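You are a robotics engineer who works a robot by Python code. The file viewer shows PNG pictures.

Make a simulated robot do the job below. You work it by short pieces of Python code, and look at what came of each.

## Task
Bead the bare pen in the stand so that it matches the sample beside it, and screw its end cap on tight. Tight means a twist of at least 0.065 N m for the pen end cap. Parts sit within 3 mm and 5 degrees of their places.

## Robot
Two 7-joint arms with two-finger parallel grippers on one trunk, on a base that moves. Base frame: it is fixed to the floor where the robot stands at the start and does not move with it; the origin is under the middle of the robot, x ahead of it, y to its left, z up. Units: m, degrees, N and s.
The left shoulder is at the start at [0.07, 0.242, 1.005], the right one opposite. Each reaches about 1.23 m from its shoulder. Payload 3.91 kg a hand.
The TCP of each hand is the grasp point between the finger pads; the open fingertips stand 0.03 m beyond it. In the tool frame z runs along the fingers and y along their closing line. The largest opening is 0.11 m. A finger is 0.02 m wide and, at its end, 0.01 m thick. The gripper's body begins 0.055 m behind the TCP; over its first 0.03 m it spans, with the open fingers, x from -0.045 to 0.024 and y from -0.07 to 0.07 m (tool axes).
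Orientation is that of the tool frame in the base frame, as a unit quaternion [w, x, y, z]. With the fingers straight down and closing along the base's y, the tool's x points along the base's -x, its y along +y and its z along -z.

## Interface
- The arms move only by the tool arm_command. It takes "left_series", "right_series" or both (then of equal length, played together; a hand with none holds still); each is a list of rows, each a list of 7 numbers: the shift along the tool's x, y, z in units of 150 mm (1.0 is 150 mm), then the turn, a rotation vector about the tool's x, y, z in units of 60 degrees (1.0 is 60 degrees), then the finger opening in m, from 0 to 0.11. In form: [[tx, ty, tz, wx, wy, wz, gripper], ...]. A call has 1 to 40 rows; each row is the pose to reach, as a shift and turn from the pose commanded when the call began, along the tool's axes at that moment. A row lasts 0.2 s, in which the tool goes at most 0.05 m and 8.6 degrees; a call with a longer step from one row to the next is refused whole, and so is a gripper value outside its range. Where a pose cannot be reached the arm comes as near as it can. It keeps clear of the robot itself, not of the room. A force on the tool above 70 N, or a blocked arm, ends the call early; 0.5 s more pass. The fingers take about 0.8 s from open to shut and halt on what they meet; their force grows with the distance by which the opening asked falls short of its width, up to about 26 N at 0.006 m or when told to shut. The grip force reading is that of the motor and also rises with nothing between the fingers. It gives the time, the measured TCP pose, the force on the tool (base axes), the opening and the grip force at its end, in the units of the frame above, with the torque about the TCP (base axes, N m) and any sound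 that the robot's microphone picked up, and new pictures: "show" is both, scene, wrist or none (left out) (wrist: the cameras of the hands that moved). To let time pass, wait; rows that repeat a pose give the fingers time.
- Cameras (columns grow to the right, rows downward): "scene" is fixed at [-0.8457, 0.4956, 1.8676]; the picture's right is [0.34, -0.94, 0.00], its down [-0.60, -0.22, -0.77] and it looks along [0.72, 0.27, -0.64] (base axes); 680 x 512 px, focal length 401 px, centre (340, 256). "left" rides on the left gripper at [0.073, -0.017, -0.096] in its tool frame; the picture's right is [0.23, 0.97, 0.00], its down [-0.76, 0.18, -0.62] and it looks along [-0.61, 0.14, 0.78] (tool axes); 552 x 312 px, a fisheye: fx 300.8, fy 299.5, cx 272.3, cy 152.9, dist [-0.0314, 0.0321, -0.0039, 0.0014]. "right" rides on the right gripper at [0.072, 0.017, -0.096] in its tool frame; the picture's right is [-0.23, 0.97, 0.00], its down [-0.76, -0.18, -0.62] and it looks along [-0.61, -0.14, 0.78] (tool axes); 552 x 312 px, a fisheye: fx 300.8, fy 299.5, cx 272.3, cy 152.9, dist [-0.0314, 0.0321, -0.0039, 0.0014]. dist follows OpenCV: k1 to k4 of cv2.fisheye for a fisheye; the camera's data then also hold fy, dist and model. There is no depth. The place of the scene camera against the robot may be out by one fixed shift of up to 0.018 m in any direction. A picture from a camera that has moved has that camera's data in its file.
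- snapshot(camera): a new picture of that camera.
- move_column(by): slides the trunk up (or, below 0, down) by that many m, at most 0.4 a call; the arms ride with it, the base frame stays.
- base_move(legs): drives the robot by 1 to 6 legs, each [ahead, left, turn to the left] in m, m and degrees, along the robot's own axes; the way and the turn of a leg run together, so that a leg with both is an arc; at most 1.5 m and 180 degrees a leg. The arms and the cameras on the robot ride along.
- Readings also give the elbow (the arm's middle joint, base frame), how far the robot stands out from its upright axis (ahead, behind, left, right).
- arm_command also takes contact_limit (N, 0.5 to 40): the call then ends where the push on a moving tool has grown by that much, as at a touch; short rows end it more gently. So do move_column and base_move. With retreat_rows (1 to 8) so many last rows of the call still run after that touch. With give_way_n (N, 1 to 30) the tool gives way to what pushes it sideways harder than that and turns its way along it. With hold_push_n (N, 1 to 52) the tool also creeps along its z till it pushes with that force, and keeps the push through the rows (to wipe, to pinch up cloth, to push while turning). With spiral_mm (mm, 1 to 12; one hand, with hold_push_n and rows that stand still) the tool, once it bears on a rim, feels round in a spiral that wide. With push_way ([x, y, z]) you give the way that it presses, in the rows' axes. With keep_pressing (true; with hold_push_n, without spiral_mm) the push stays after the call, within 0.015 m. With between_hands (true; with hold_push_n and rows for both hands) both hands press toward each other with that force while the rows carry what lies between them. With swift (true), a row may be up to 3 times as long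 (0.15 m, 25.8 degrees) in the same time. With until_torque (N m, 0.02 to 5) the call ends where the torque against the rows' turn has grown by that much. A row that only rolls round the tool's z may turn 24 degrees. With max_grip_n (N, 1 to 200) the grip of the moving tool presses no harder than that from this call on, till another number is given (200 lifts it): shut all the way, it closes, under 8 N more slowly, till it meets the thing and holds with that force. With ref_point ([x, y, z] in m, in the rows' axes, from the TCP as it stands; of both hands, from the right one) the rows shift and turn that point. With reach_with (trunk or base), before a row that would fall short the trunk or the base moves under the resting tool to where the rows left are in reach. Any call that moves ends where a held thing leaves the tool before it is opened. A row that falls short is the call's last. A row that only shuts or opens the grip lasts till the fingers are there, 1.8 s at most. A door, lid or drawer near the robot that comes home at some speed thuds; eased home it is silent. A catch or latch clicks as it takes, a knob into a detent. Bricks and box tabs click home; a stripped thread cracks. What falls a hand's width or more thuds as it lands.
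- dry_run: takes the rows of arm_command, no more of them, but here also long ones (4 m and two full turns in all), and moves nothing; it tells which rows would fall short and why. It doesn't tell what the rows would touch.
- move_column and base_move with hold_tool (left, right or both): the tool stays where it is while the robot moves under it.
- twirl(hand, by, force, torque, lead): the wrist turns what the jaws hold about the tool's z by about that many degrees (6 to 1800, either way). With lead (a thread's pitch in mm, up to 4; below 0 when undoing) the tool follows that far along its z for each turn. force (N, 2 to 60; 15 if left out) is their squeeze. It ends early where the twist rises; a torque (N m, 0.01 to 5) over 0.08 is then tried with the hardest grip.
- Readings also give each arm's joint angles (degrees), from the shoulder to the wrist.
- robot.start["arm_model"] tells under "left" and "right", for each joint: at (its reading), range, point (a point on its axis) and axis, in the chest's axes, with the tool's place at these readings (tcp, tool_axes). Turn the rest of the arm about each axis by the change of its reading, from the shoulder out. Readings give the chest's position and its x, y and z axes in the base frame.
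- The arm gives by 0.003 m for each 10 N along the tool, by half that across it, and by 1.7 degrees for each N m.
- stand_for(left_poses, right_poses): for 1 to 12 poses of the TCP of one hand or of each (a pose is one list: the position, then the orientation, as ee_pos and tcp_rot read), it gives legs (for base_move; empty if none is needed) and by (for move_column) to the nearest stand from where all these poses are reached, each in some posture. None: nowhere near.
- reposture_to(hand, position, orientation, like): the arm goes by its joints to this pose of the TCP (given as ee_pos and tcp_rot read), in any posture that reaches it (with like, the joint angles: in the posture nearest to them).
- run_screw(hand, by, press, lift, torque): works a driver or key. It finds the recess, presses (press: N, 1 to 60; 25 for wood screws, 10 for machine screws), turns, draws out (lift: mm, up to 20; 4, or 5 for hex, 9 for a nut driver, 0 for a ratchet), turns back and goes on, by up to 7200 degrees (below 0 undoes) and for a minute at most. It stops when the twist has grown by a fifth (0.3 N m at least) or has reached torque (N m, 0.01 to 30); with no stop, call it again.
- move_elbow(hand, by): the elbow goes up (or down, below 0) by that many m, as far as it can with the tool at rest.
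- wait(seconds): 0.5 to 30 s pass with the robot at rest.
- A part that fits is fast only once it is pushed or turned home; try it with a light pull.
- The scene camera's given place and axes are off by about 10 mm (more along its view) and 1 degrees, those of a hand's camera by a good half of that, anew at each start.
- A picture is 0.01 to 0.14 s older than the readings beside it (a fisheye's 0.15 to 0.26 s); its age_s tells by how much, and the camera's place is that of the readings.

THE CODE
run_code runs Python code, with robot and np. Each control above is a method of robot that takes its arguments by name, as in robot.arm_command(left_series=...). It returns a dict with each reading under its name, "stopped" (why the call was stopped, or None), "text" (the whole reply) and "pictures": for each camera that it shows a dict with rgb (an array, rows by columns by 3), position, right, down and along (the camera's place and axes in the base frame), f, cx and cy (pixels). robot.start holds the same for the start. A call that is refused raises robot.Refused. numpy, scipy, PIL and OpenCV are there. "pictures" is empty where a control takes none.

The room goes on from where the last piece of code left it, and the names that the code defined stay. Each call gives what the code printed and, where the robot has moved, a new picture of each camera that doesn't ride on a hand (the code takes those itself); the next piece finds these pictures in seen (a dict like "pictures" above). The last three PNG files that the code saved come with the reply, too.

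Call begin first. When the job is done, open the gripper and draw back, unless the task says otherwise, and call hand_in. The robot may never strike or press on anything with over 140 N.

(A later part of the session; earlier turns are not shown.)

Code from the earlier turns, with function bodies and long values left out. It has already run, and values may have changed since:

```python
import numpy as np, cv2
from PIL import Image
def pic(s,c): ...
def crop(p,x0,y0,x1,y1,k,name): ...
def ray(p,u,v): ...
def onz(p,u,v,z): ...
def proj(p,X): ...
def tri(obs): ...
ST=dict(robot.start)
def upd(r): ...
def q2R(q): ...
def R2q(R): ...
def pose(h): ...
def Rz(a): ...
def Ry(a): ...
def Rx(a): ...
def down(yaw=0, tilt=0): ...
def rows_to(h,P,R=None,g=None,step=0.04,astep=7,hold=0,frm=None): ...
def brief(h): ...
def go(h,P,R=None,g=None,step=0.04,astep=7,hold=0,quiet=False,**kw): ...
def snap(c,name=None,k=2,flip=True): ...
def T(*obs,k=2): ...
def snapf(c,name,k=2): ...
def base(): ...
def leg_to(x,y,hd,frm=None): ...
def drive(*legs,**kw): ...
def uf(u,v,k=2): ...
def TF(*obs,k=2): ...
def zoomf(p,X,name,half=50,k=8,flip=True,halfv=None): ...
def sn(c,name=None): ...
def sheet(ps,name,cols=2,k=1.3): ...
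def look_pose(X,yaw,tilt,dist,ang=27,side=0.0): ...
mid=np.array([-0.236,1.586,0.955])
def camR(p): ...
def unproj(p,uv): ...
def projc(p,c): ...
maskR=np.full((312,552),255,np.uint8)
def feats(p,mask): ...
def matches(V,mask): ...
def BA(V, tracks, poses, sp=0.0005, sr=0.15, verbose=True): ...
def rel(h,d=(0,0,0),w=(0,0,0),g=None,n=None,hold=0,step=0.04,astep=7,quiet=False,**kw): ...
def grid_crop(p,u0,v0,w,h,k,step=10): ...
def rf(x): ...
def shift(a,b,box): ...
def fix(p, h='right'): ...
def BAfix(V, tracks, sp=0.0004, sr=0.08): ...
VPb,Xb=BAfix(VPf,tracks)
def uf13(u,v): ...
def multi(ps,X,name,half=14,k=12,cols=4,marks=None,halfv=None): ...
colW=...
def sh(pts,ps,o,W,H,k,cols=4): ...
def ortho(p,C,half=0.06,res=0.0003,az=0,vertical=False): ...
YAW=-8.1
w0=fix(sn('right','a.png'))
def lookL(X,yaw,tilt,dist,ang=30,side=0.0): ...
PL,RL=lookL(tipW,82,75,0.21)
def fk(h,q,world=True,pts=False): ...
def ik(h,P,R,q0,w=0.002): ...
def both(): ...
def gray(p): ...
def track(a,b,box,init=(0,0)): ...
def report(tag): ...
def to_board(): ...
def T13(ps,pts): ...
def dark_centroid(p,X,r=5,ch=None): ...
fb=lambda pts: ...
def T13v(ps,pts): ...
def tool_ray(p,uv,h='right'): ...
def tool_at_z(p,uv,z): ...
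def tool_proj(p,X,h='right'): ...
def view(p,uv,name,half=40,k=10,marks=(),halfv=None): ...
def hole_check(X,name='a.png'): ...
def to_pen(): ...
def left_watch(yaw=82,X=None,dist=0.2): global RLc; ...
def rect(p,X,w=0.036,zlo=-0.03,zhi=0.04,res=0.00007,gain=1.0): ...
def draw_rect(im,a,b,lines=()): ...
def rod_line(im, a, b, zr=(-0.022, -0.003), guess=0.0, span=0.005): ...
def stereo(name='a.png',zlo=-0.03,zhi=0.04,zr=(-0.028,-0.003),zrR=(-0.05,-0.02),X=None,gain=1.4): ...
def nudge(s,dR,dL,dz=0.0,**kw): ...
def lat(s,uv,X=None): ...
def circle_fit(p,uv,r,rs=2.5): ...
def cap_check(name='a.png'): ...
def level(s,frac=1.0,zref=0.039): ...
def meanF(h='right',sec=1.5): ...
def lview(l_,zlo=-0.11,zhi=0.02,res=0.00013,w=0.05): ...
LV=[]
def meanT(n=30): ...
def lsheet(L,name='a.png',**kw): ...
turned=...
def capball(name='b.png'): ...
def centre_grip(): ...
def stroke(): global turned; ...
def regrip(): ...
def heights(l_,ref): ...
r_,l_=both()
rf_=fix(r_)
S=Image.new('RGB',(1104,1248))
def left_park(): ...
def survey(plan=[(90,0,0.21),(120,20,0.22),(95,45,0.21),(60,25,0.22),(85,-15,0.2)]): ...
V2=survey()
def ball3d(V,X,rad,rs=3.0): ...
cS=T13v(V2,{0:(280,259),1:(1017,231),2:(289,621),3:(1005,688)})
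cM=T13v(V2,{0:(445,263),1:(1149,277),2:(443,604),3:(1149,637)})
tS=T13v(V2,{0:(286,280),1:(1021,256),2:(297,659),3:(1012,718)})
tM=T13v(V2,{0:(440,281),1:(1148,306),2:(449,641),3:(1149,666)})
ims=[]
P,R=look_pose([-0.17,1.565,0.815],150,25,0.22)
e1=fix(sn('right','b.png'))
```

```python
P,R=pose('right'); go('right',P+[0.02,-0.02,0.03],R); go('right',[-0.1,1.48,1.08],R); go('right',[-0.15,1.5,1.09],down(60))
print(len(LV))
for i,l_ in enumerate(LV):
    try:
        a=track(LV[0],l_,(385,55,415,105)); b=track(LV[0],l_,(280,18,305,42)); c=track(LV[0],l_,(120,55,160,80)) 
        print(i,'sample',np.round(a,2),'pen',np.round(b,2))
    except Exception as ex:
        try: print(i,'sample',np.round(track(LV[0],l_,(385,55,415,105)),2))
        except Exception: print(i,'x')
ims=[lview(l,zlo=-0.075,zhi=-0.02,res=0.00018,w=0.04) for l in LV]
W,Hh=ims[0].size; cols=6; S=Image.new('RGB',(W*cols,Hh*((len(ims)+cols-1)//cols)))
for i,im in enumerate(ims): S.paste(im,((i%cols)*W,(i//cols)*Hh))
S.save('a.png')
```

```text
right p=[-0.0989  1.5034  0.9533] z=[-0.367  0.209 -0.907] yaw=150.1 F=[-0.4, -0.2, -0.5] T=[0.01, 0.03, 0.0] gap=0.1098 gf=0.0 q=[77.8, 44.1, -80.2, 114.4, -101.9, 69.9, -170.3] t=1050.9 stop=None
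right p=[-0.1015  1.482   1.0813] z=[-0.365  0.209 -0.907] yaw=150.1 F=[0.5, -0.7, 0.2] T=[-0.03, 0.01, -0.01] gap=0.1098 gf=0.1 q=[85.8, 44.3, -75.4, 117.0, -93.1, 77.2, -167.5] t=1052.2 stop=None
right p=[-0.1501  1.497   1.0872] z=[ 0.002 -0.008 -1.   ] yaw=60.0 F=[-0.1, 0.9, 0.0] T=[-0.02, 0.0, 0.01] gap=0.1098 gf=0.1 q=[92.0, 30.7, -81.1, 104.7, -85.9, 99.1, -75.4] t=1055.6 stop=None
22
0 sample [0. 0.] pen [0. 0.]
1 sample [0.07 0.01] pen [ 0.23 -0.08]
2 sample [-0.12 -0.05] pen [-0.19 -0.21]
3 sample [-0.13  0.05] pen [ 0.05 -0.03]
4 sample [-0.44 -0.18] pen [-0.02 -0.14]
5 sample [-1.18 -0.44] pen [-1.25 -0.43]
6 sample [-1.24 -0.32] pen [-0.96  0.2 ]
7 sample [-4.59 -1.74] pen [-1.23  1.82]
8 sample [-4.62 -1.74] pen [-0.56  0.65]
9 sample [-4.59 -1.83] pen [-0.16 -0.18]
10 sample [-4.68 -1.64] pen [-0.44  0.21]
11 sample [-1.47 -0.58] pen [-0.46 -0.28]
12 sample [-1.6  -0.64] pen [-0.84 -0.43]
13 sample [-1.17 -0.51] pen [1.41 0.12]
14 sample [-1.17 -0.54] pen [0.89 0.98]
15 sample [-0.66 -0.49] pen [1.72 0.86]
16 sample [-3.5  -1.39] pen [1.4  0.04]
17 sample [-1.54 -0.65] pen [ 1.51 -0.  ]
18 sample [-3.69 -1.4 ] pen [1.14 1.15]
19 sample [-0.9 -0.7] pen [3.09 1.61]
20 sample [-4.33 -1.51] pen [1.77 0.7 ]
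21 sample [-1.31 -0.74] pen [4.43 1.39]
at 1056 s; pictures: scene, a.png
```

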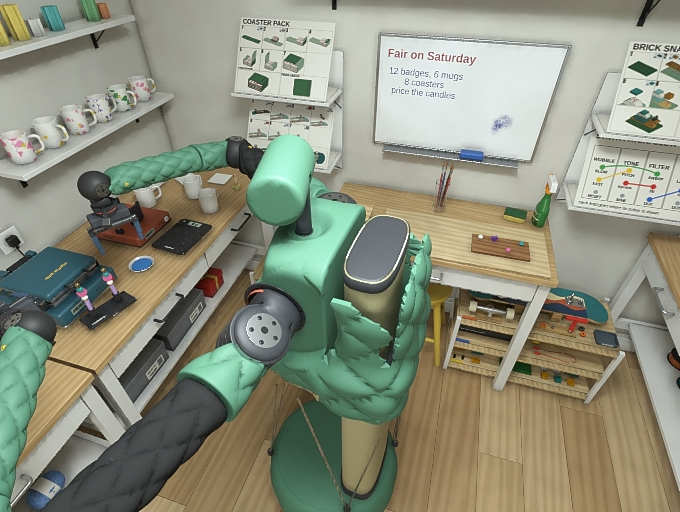

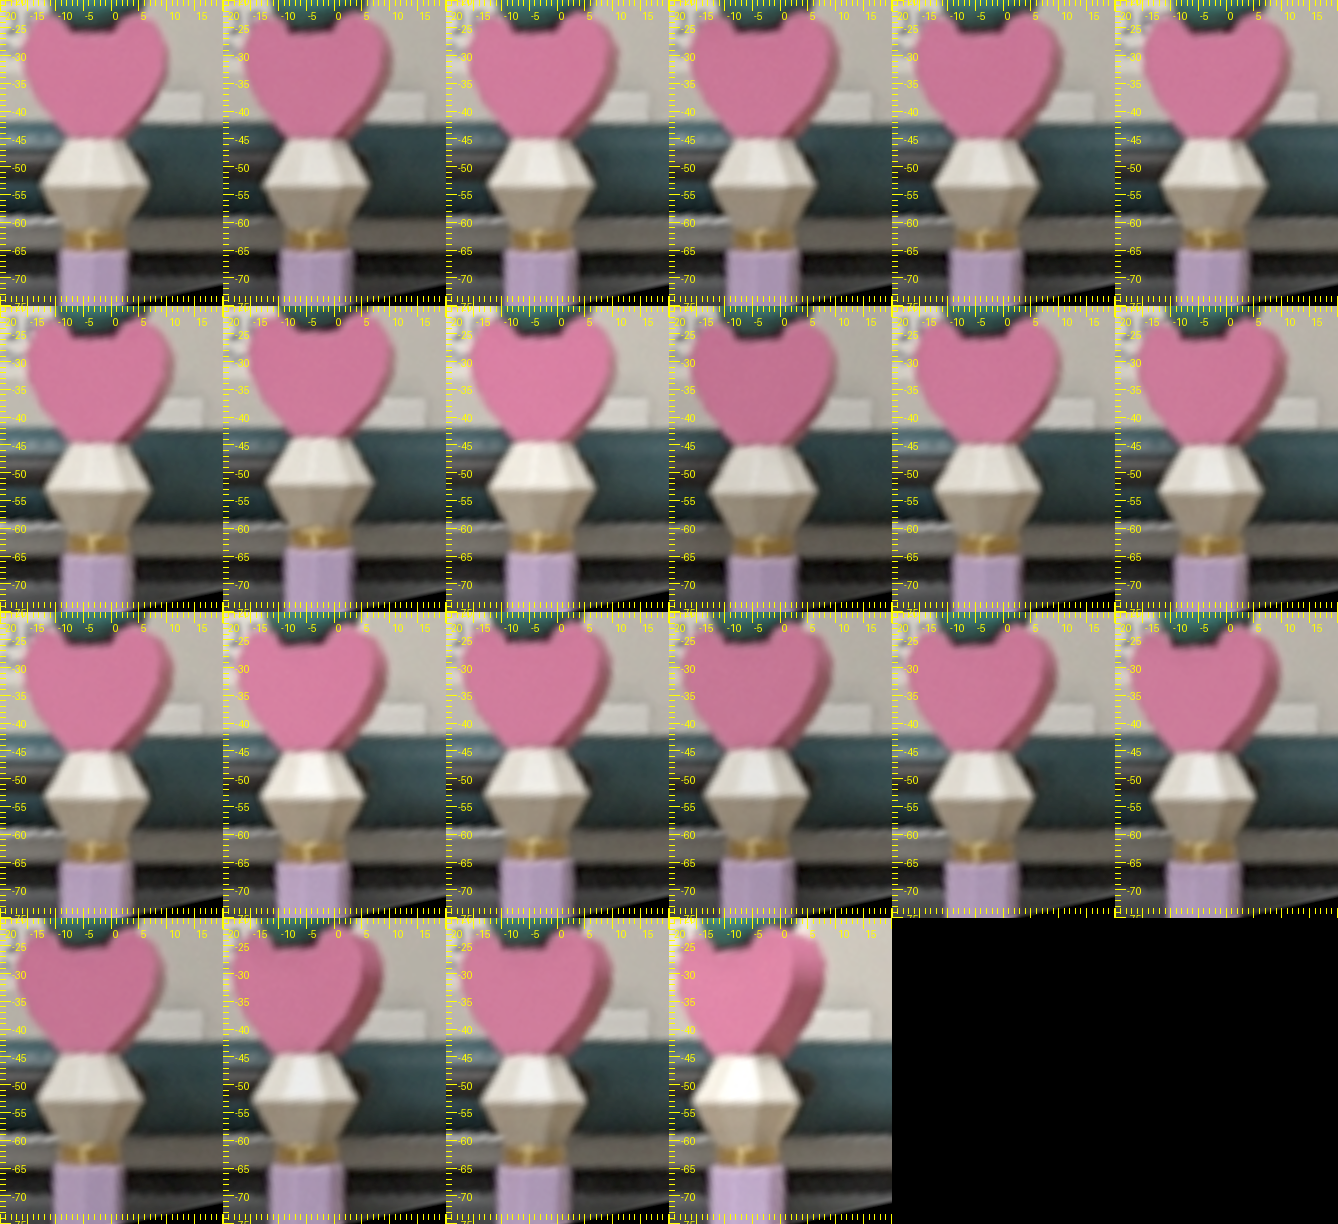

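```python
e1p=lambda u,v: uf(u,v)
print('pad bottom corner on z=.80',onz(e1,*uf(549,549),0.80),' stand corner',onz(e1,*uf(503,513),0.82))
# bench edge from two views: intersect rays with candidate heights
for z in (0.795,0.80,0.805,0.81):
    print(z,np.round(onz(e1,*uf(330,560),z),3),np.round(onz(e1,*uf(240,420),z),3),np.round(onz(V2[3],*uf13(1290,790),z),3),np.round(onz(V2[3],*uf13(1340,675),z),3),np.round(onz(VPb[5],*uf13(1260,290),z),3))
Xs=np.array([X for X in Xb if 0.79<X[2]<0.815 and -0.5<X[0]<0.2 and X[1]>1.45]); print(np.round(np.sort(Xs[:,2]),4))
ims=[]
for p in (V2[0],V2[1],V2[2],V2[3],e1):
    X=np.array([-0.2011,1.5720,0.885]); im,a,b,ex=rect(p,X,w=0.026,zlo=-0.035,zhi=0.05,res=0.0001,gain=1.2); ims.append(np.array(draw_rect(im,a,b))); print(np.degrees(np.arctan2(ex[0],-ex[1])))
Image.fromarray(np.hstack(ims)).save('a.png')
```

```text
pad bottom corner on z=.80 [-0.16176721  1.53586807  0.8       ]  stand corner [-0.17278663  1.52581893  0.82      ]
0.795 [-0.222  1.466  0.795] [-0.364  1.462  0.795] [-0.104  1.475  0.795] [0.105 1.492 0.795] [-0.065  1.487  0.795]
0.8 [-0.217  1.465  0.8  ] [-0.355  1.462  0.8  ] [-0.108  1.475  0.8  ] [0.098 1.491 0.8  ] [-0.068  1.488  0.8  ]
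0.805 [-0.212  1.465  0.805] [-0.346  1.462  0.805] [-0.112  1.474  0.805] [0.09  1.49  0.805] [-0.072  1.488  0.805]
0.81 [-0.206  1.464  0.81 ] [-0.337  1.461  0.81 ] [-0.116  1.474  0.81 ] [0.082 1.49  0.81 ] [-0.075  1.488  0.81 ]
[0.7984 0.7993 0.8001 0.8002 0.8005 0.8008 0.8015 0.8025 0.8031 0.8032
 0.8034 0.8045 0.8045 0.8136 0.8143]
54.23452472544289
98.56060310679612
75.75871685578639
39.74266284265727
144.0566053740722
at 1056 s; pictures: a.png
```

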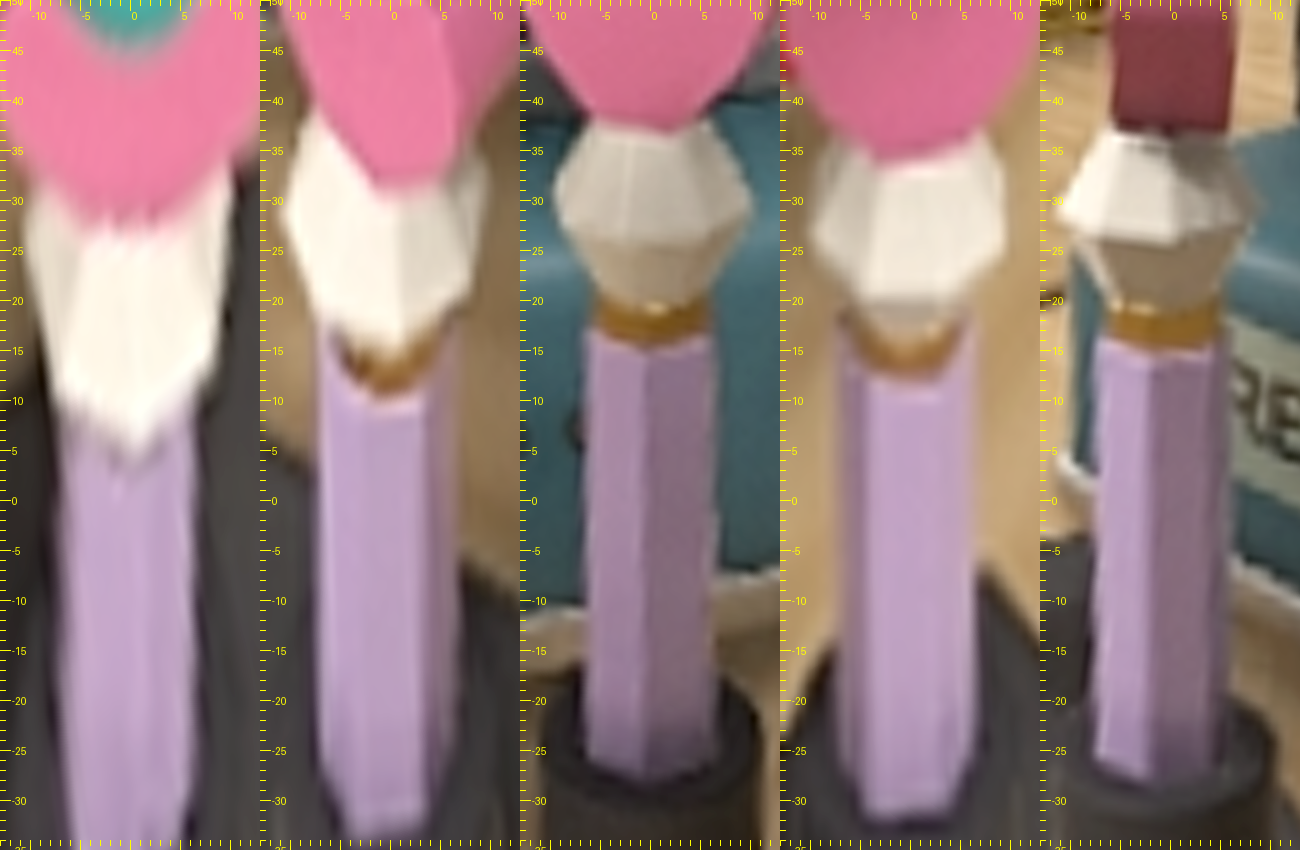

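```python
PB=np.array([-0.2015,1.5718,0.883]); RLg=down(71,70); zg=RLg[:,2]
Pg=PB-0.02*zg
go('right',[-0.2014,1.572,1.06],down(YAW),g=0.08)
P1=Pg-0.07*zg+[0,0,0.04]
r1=rows_to('left',P1,RLg); print(robot.dry_run(left_series=r1+rows_to('left',Pg,RLg)[-1:])['text'])
go('left',P1,RLg,g=0.04)
go('left',Pg-0.035*zg,RLg,step=0.015)
print(ST['left_elbow'])
r_,l_=both()
Image.fromarray(l_['rgb'][::-1,::-1]).resize((1104,624),Image.BICUBIC).save('a.png')
Image.fromarray(r_['rgb'][::-1,::-1]).resize((1104,624),Image.BICUBIC).save('b.png')
```

```text
right p=[-0.2023  1.5732  1.0602] z=[ 0.003  0.01  -1.   ] yaw=-8.0 F=[0.1, 0.7, -0.6] T=[0.0, 0.01, 0.02] gap=0.0796 gf=0.1 q=[91.2, 23.2, -83.2, 92.2, -89.6, 96.8, -13.1] t=1058.1 stop=None
every row is in reach
left p=[-0.2311  1.4901  0.9563] z=[ 0.3    0.891 -0.341] yaw=71.3 F=[0.6, -0.3, 0.1] T=[-0.02, -0.02, 0.03] gap=0.0396 gf=0.0 q=[98.1, 42.0, -118.0, 129.9, 2.1, -64.9, 104.5] t=1060.7 stop=None
left p=[-0.2177  1.5248  0.9003] z=[ 0.309  0.887 -0.343] yaw=70.8 F=[-0.8, 0.3, 0.3] T=[0.0, -0.02, 0.0] gap=0.0396 gf=0.1 q=[93.1, 39.1, -118.5, 123.2, -2.8, -62.0, 106.6] t=1062.3 stop=None
[-0.7288, 1.2796, 1.1773]
at 1063 s; pictures: scene, a.png, b.png
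```

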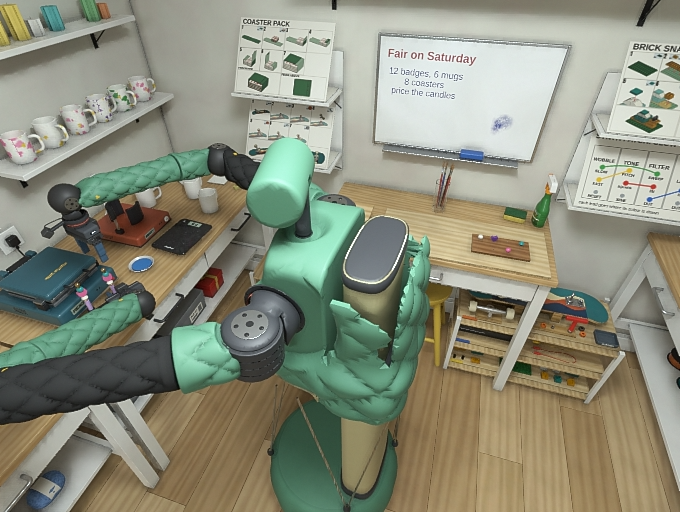

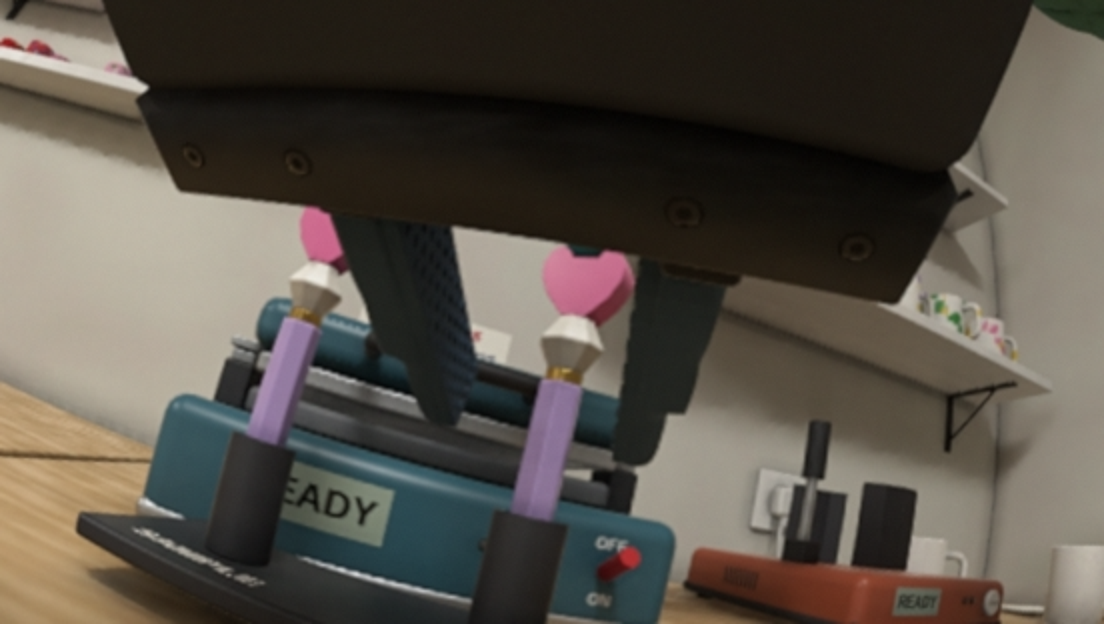

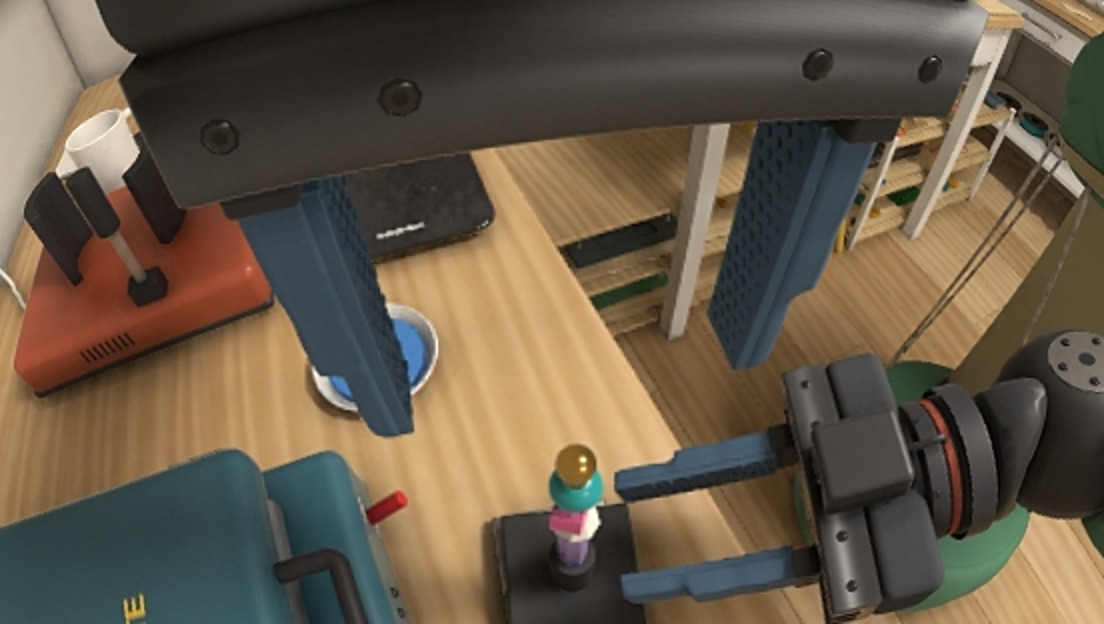

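```python
go('left',Pg,RLg,step=0.006,contact_limit=3)
rel('left',g=0.026,hold=1)
def lcheck():
    r_,l_=both(); rf_=fix(r_); P,R=pose('left'); g=ST['left_finger_gap']
    pts=[P+R@[-0.0092,s*g/2,0.03] for s in (1,-1)]+[P+R@[-0.0092,s*g/2,0.0] for s in (1,-1)]
    print('barrel in left tool',np.round(R.T@(PB-P)*1e3,1))
    S=Image.new('RGB',(1500,900))
    S.paste(view(rf_,proj(rf_,PB),None,half=35,halfv=45,k=10,marks=[proj(rf_,x) for x in pts]).rotate(180),(0,0))
    l2=dict(l_); l2['rgb']=(255*(l_['rgb']/255.)**0.65).astype(np.uint8)
    S.paste(view(l2,(280,115),None,half=50,halfv=56,k=8),(700,0)); S.save('a.png')
    return rf_,l_
rf_,l_=lcheck()
```

```text
left p=[-0.2089  1.552   0.8899] z=[ 0.301  0.889 -0.345] yaw=71.3 F=[-0.1, -0.5, -0.3] T=[0.02, 0.01, 0.0] gap=0.0396 gf=0.0 q=[92.5, 37.0, -118.1, 119.1, -2.2, -60.3, 107.0] t=1065.2 stop=None
left p=[-0.2082  1.5511  0.8898] z=[ 0.301  0.888 -0.347] yaw=71.3 F=[0.0, 0.3, 0.7] T=[0.03, 0.01, 0.03] gap=0.0257 gf=0.0 q=[92.5, 37.0, -118.0, 119.1, -2.1, -60.4, 107.0] t=1065.9 stop=None
barrel in left tool [-1.2  0.3 22.8]
at 1066 s; pictures: scene, a.png
```

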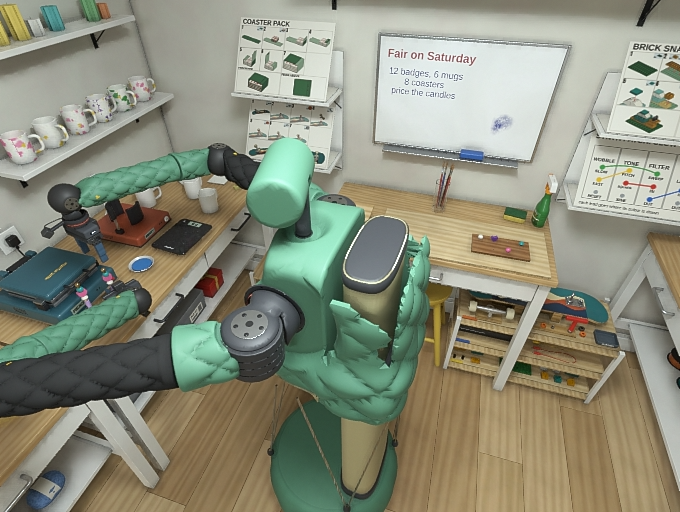

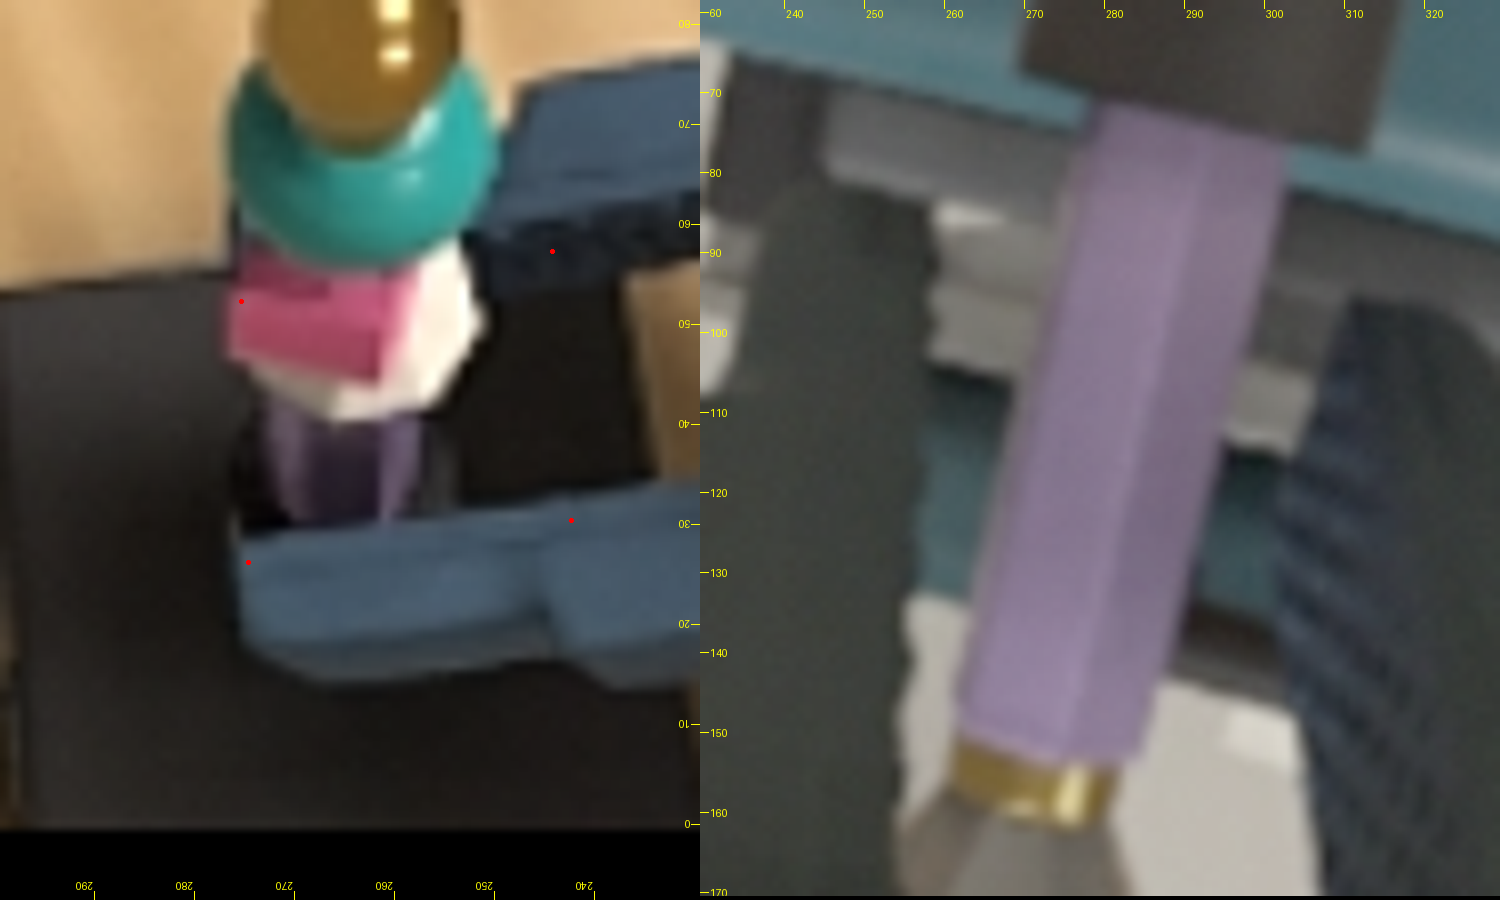

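```python
rel('left',(0,0,0.002),n=2)
rel('left',g=0.0,hold=4,max_grip_n=6)
print(meanF('left'))
rel('left',g=0.0,hold=3,max_grip_n=200)
print(meanF('left'))
rf_,l_=lcheck()
go('right',[-0.2014,1.572,1.02],down(YAW),g=0.024,step=0.015)
def capball(name='b.png',zc=0.973):
    p=fix(sn('right')); X=np.array([CAPXY[0],CAPXY[1],zc]); r0=0.00655/np.linalg.norm(X-p['position'])*300
    c,r,pts=circle_fit(p,proj(p,X),r0,4.0); c,r,pts=circle_fit(p,c,r0,2.0)
    P,R=p['tool']; t=R.T@(onz(p,*c,zc)-P); print('ball px',np.round(c,2),round(r,2),'tool',np.round(t*1e3,2),np.round(P,4),np.round(R[:,2],4))
    view(p,c-[0,15],name,half=35,halfv=45,k=10,marks=[c]+list(pts)); return p,c,t
CAPXY=[-0.2014,1.572]
p,c,t=capball()
```

```text
left p=[-0.2082  1.5537  0.8886] z=[ 0.301  0.888 -0.347] yaw=71.3 F=[0.4, 0.3, -0.2] T=[-0.01, -0.02, -0.01] gap=0.0257 gf=0.1 q=[92.3, 36.9, -117.9, 118.8, -2.1, -60.2, 107.0] t=1067.1 stop=None
left p=[-0.208   1.5539  0.8891] z=[ 0.303  0.888 -0.347] yaw=71.2 F=[0.1, -0.2, 2.2] T=[0.02, -0.04, -0.04] gap=0.0113 gf=9.0 q=[92.2, 36.9, -117.8, 118.7, -2.1, -60.1, 106.8] t=1069.3 stop=None
[0.91, 0.28, 2.29]
left p=[-0.2078  1.5536  0.889 ] z=[ 0.3    0.89  -0.343] yaw=71.4 F=[-0.7, 0.0, 2.5] T=[0.07, 0.08, 0.0] gap=0.0109 gf=26.0 q=[92.1, 36.9, -117.7, 118.7, -2.3, -60.3, 106.9] t=1071.7 stop=None
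[-0.66, 0.48, 3.0]
barrel in left tool [-0.9 -0.3 20.1]
right p=[-0.2018  1.572   1.021 ] z=[-0.008 -0.001 -1.   ] yaw=-7.9 F=[0.4, 0.4, 0.7] T=[-0.01, 0.0, 0.0] gap=0.0245 gf=0.0 q=[90.5, 23.4, -85.5, 92.8, -89.7, 94.1, -12.7] t=1074.9 stop=None
ball px [263.94 109.81] 12.37 tool [-2.00e-02 -1.65e+00  4.65e+01] [-0.2009  1.572   1.0195] [-7.5e-03  5.0e-04 -1.0e+00]
at 1075 s; pictures: scene, a.png, b.png
```

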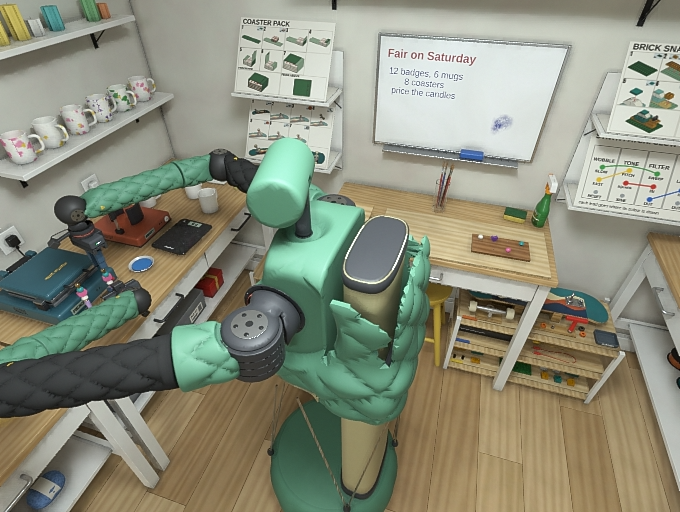

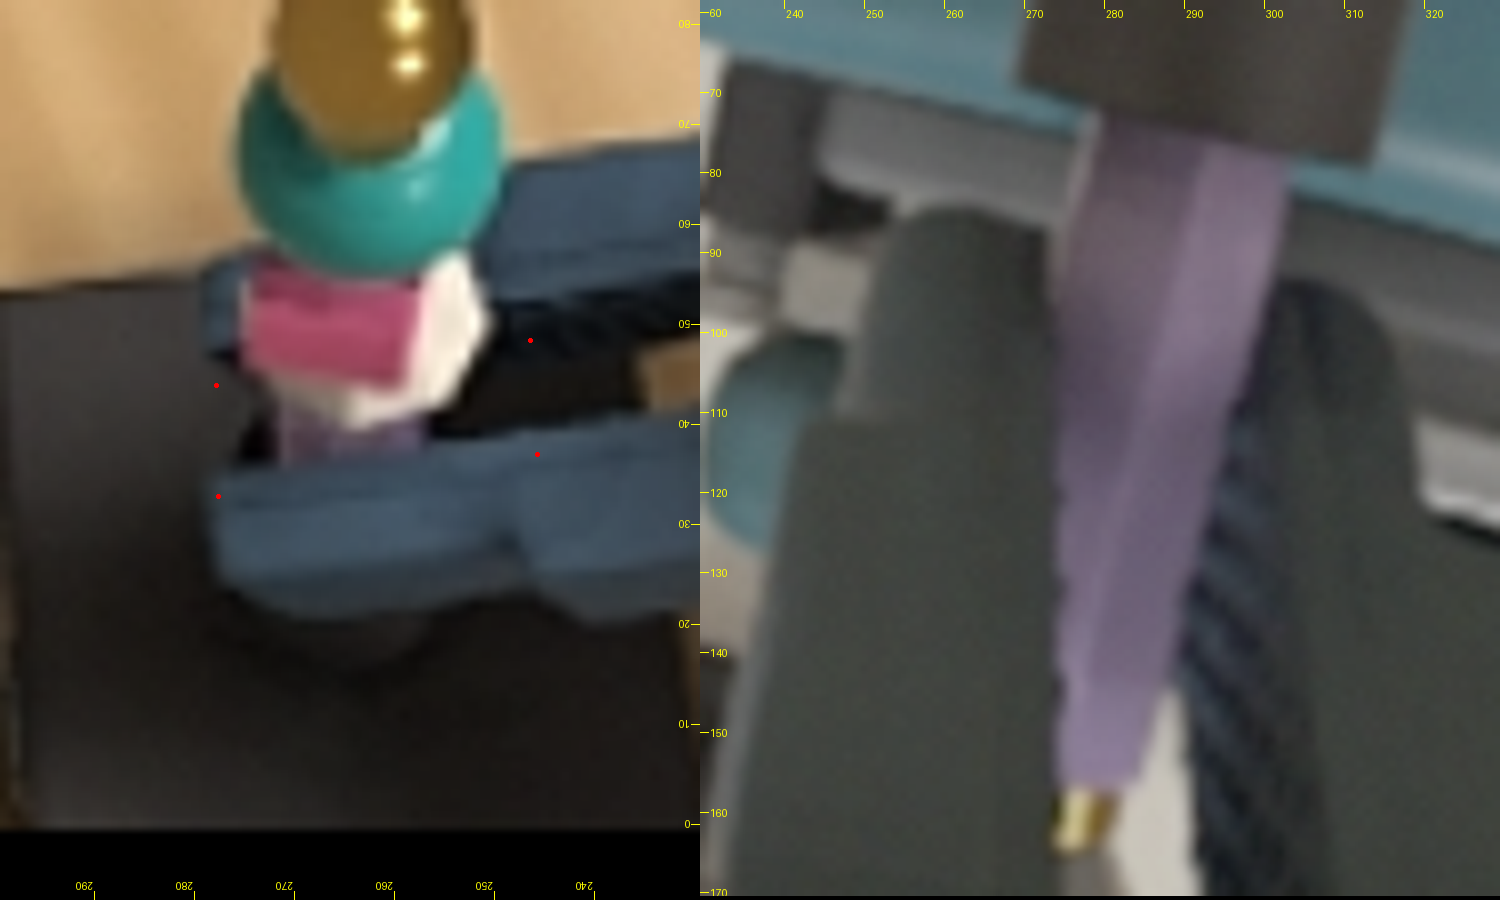

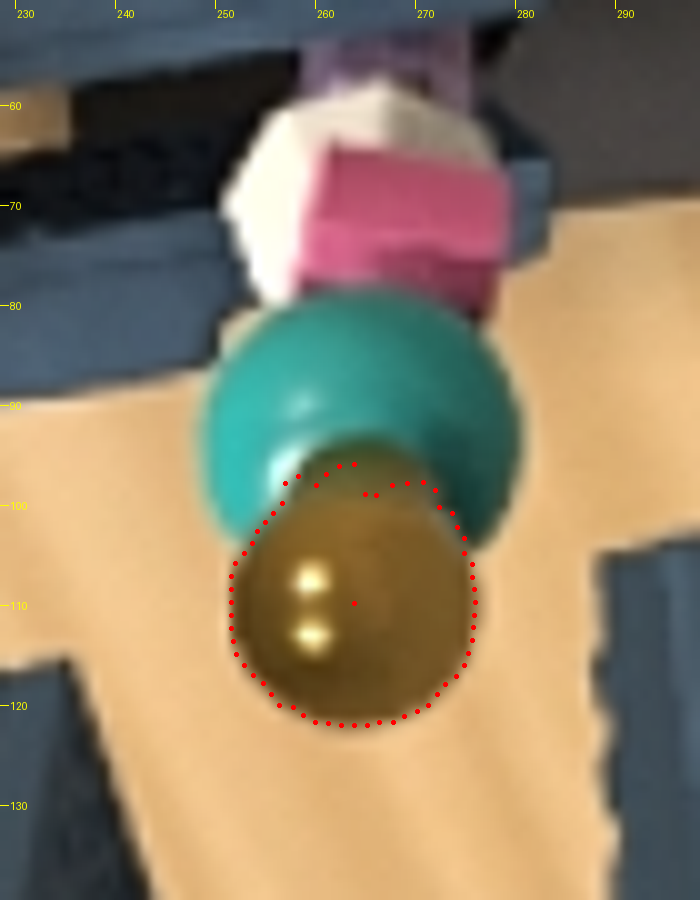

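```python
R=p['tool'][1]; w=np.cross(R[:,2],[0,0,-1.])*0.8
rel('right',(0,-0.0014,0.003),w=np.degrees(R.T@w),n=2,ref_point=[0,0,0.0465])
rel('right',(0,0,0.017),step=0.005,contact_limit=3)
def meanT2(n=16):
    T=[];F=[];TL=[];FL=[]
    for i in range(n):
        r=upd(robot.wait(seconds=0.5)); T.append(r['right_ft_torque']); F.append(r['right_mean force']); TL.append(r['left_ft_torque']); FL.append(r['left_mean force'])
    P,R=pose('left'); arm=PB-P; TLp=np.mean(TL,0)-np.cross(arm,np.mean(FL,0))
    return np.round(np.mean(T,0),3),np.round(np.mean(F,0),2),np.round(TLp,3),np.round(np.mean(FL,0),2)
print('zero',meanT2(24))
centre_grip()
print('gripped',meanT2())
def stroke(nmax=6,stepdeg=28):
    global turned
    for i in range(nmax):
        y0=ST['right_joint angles'][6]
        r=rel('right',(0,0,0.00004),w=(0,0,stepdeg),astep=4,until_torque=0.035,quiet=True)
        turned+=ST['right_joint angles'][6]-y0
        m=meanT2(); print('turned',round(turned),m,r['stopped'])
        if m[0][2]>0.035 or r['stopped']: return True
    return False
hit=stroke()
l_=snap('left'); Image.fromarray(l_['rgb'][::-1,::-1]).resize((1104,624),Image.BICUBIC).save('a.png')
```

```text
right p=[-0.2028  1.5706  1.0165] z=[ 0.004  0.002 -1.   ] yaw=-7.9 F=[0.7, 0.6, -0.3] T=[0.03, -0.01, -0.03] gap=0.0245 gf=0.1 q=[90.5, 23.2, -85.8, 92.9, -90.1, 94.2, -12.4] t=1076.3 stop=None
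right p=[-0.2037  1.5708  1.0008] z=[ 0.004  0.002 -1.   ] yaw=-7.9 F=[-0.2, -0.2, 0.1] T=[-0.02, -0.01, 0.0] gap=0.0245 gf=0.1 q=[89.5, 23.2, -86.4, 92.8, -91.0, 93.3, -12.5] t=1077.6 stop=None
zero (array([ 0.002, -0.004,  0.002]), array([-0.06,  0.  , -0.04]), array([0.005, 0.001, 0.003]), array([0.32, 0.13, 2.77]))
ball px [265.22 130.45] 13.96 tool [-1.12 -0.88 27.81] [-0.2019  1.5715  1.0008] [ 0.0031  0.0016 -1.    ]
ball px [266.76 131.03] 13.91 tool [-0.96 -0.05 26.79] [-0.2027  1.5706  0.9998] [ 0.0038  0.001  -1.    ]
ball px [267.  130.4] 14.03 tool [-0.42  0.2  26.5 ] [-0.2033  1.5703  0.9995] [ 0.0026  0.001  -1.    ]
right p=[-0.2044  1.5704  0.9995] z=[ 0.004 -0.    -1.   ] yaw=-7.9 F=[-0.1, 2.5, 1.5] T=[0.06, -0.03, 0.01] gap=0.0119 gf=21.5 q=[89.4, 23.2, -86.4, 92.9, -90.9, 93.4, -12.5] t=1095.4 stop=None
gripped (array([ 0.013, -0.013,  0.001]), array([0.53, 1.13, 1.68]), array([ 0.046, -0.047,  0.017]), array([-0.46, -1.01,  1.6 ]))
turned 1684 (array([ 0.027,  0.013, -0.003]), array([-0.46,  0.67,  1.77]), array([0.032, 0.042, 0.007]), array([ 0.52, -0.72,  1.92])) stopped in row 2 (right hand): the torque grew by the amount asked; the commanded pose is now the measured one
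at 1112 s; pictures: scene, b.png, a.png
```

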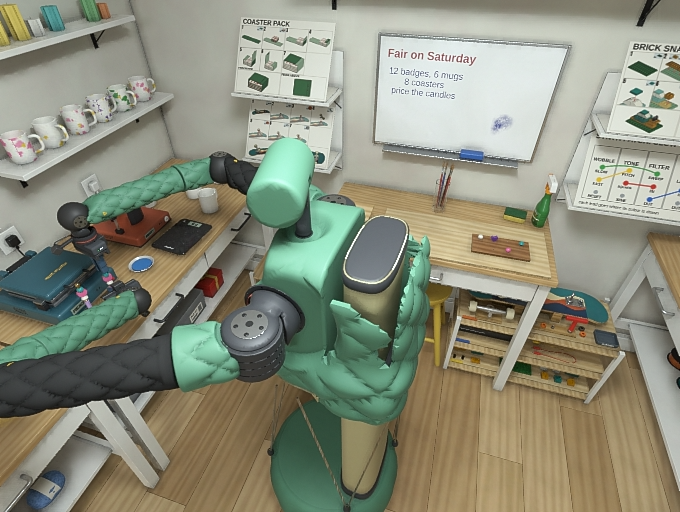

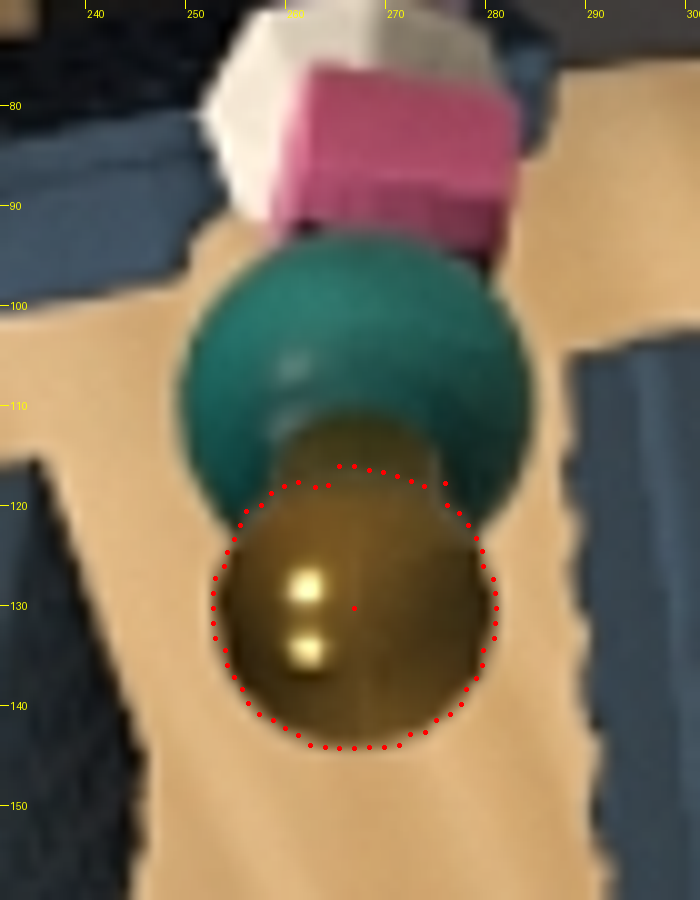

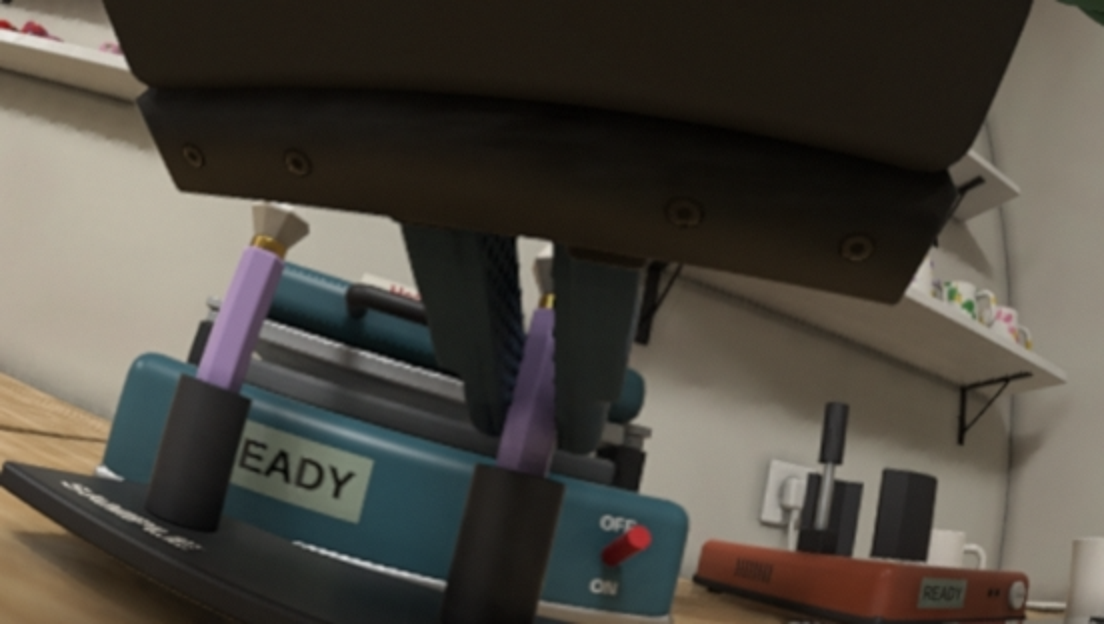

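```python
for i in range(4):
    y0=ST['right_joint angles'][6]
    r=rel('right',(0,0,0),w=(0,0,10),n=10,until_torque=0.045,quiet=True)
    d=ST['right_joint angles'][6]-y0; turned+=d
    m=meanT2(); print('turned',round(turned),round(d,1),r['right_ft_torque'],m,r['stopped'])
    if m[0][2]>0.035 or r['stopped']: break
```

```text
turned 1684 0.3 [0.01, 0.03, -0.02] (array([ 0.034,  0.021, -0.004]), array([-0.9 ,  0.71,  1.65]), array([0.029, 0.08 , 0.016]), array([ 0.88, -0.7 ,  2.04])) stopped in row 2 (right hand): the torque grew by the amount asked; the commanded pose is now the measured one
at 1121 s; pictures: scene
```

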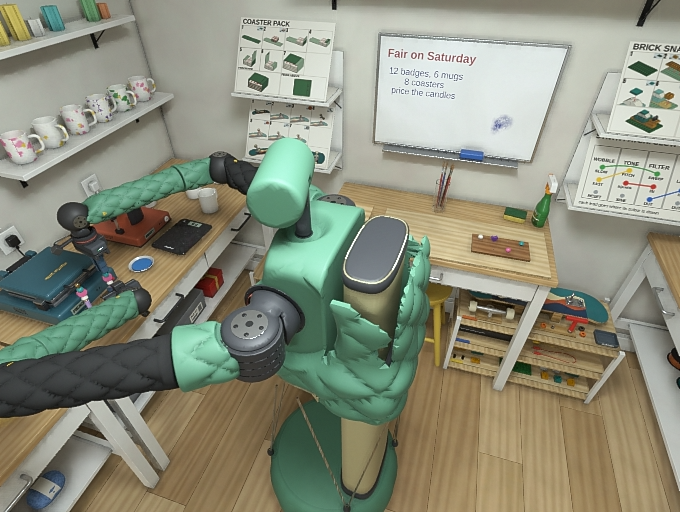

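```python
rel('right',g=0.0,hold=3,max_grip_n=6)
print(meanT2(12))
for i in range(4):
    y0=ST['right_joint angles'][6]
    r=rel('right',(0,0,0),w=(0,0,2),n=4,quiet=True)
    d=ST['right_joint angles'][6]-y0; turned+=d
    m=meanT2(); print('turned',round(turned),round(d,1),r['right_ft_torque'],m,r['stopped'],ST['right_finger_force'])
    if m[0][2]>0.04 or r['stopped']: break
```

```text
right p=[-0.2045  1.5702  0.9996] z=[ 0.01  -0.005 -1.   ] yaw=-9.3 F=[0.3, 1.6, 0.0] T=[0.06, 0.01, -0.02] gap=0.013 gf=6.9 q=[89.5, 23.1, -86.4, 92.8, -90.9, 93.8, -11.1] t=1123.0 stop=None
(array([ 0.068,  0.004, -0.004]), array([-0.08,  1.98,  0.03]), array([0.174, 0.014, 0.008]), array([ 0.26, -1.76,  1.63]))
turned 1686 1.8 [0.06, 0.02, 0.02] (array([ 0.053,  0.008, -0.009]), array([-0.35,  1.7 , -0.12]), array([ 0.137,  0.037, -0.003]), array([ 0.42, -1.75,  1.98])) None 7.2
turned 1688 2.1 [0.04, -0.04, 0.06] (array([ 0.048, -0.012, -0.005]), array([0.2 , 1.9 , 1.57]), array([ 0.161, -0.023,  0.001]), array([-0.26, -1.73,  1.2 ])) None 7.6
turned 1690 2.1 [-0.01, 0.01, 0.02] (array([0.041, 0.026, 0.008]), array([-0.88,  1.53, -0.05]), array([ 0.12 ,  0.069, -0.01 ]), array([ 0.8 , -1.78,  1.96])) None 7.3
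turned 1692 1.5 [0.04, 0.02, 0.01] (array([0.006, 0.021, 0.009]), array([-0.94,  0.27, -0.01]), array([ 0.015,  0.095, -0.01 ]), array([ 0.69, -0.71,  2.49])) None 7.4
at 1166 s; pictures: scene
```

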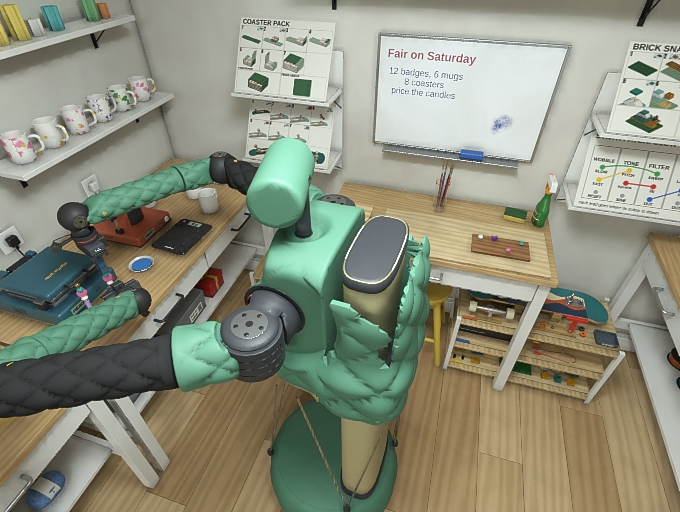

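```python
def stroke2(step=15,n=12):
    global turned
    while ST['right_joint angles'][6]<150:
        y0=ST['right_joint angles'][6]
        r=rel('right',(0,0,0.00002),w=(0,0,step),astep=3,quiet=True)
        d=ST['right_joint angles'][6]-y0; turned+=d
        m=meanT2(n); print('turned',round(turned),r['right_ft_torque'][2],m,r['stopped'],ST['right_finger_force'],ST['right_finger_gap'])
        if m[0][2]>0.03 or r['stopped']: return True
    return False
hit=stroke2()
l_=snap('left'); Image.fromarray(l_['rgb'][::-1,::-1]).resize((1104,624),Image.BICUBIC).save('a.png')
r_=snap('right'); view(r_,(266,110),'b.png',half=40,halfv=45,k=10);
```

```text
turned 1706 0.0 (array([ 0.032, -0.006, -0.007]), array([ 0.07,  0.47, -0.01]), array([0.039, 0.025, 0.008]), array([-0.08, -0.55,  2.52])) None 7.0 0.013
turned 1722 0.04 (array([0.008, 0.036, 0.002]), array([-0.76,  0.7 , -0.44]), array([ 0.068,  0.061, -0.003]), array([ 0.84, -0.69,  0.12])) None 7.5 0.013
turned 1736 0.03 (array([ 0.006,  0.032, -0.003]), array([-1.08,  0.63,  1.81]), array([0.005, 0.081, 0.   ]), array([ 1.24, -0.59, -0.01])) None 7.6 0.0131
turned 1751 0.06 (array([-0.008,  0.019,  0.013]), array([-0.37, -0.42,  0.01]), array([-0.04 ,  0.042,  0.   ]), array([0.49, 0.46, 0.63])) None 7.5 0.0131
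turned 1766 0.06 (array([0.008, 0.051, 0.013]), array([-1.74,  0.13,  0.68]), array([-0.003,  0.151, -0.018]), array([ 1.64, -0.31, -0.02])) None 7.5 0.0131
turned 1782 0.01 (array([-0.013,  0.014, -0.007]), array([-0.38, -0.25,  0.87]), array([-0.062,  0.036,  0.009]), array([0.44, 0.32, 0.08])) None 7.1 0.013
turned 1797 0.03 (array([-0.008,  0.017,  0.004]), array([-0.96, -0.32,  1.42]), array([-0.06 ,  0.098, -0.006]), array([ 0.96,  0.25, -0.01])) None 6.9 0.013
turned 1811 -0.01 (array([0.005, 0.029, 0.01 ]), array([-1.41,  0.17, -0.04]), array([0.008, 0.136, 0.003]), array([1.48, 0.04, 1.08])) None 7.1 0.0131
turned 1826 0.01 (array([0.017, 0.031, 0.   ]), array([-1.34,  0.59, -0.11]), array([ 0.041,  0.111, -0.006]), array([ 1.17, -0.45,  0.59])) None 7.0 0.0131
turned 1842 0.04 (array([ 0.041,  0.056, -0.003]), array([-2.  ,  1.86,  1.81]), array([0.134, 0.194, 0.004]), array([ 2.  , -1.77,  0.04])) None 7.6 0.0131
turned 1857 0.01 (array([0.044, 0.005, 0.004]), array([0.12, 1.78, 1.36]), array([0.142, 0.01 , 0.009]), array([-0.5 , -1.82,  0.1 ])) None 7.3 0.013
at 1248 s; pictures: scene, a.png, b.png
```

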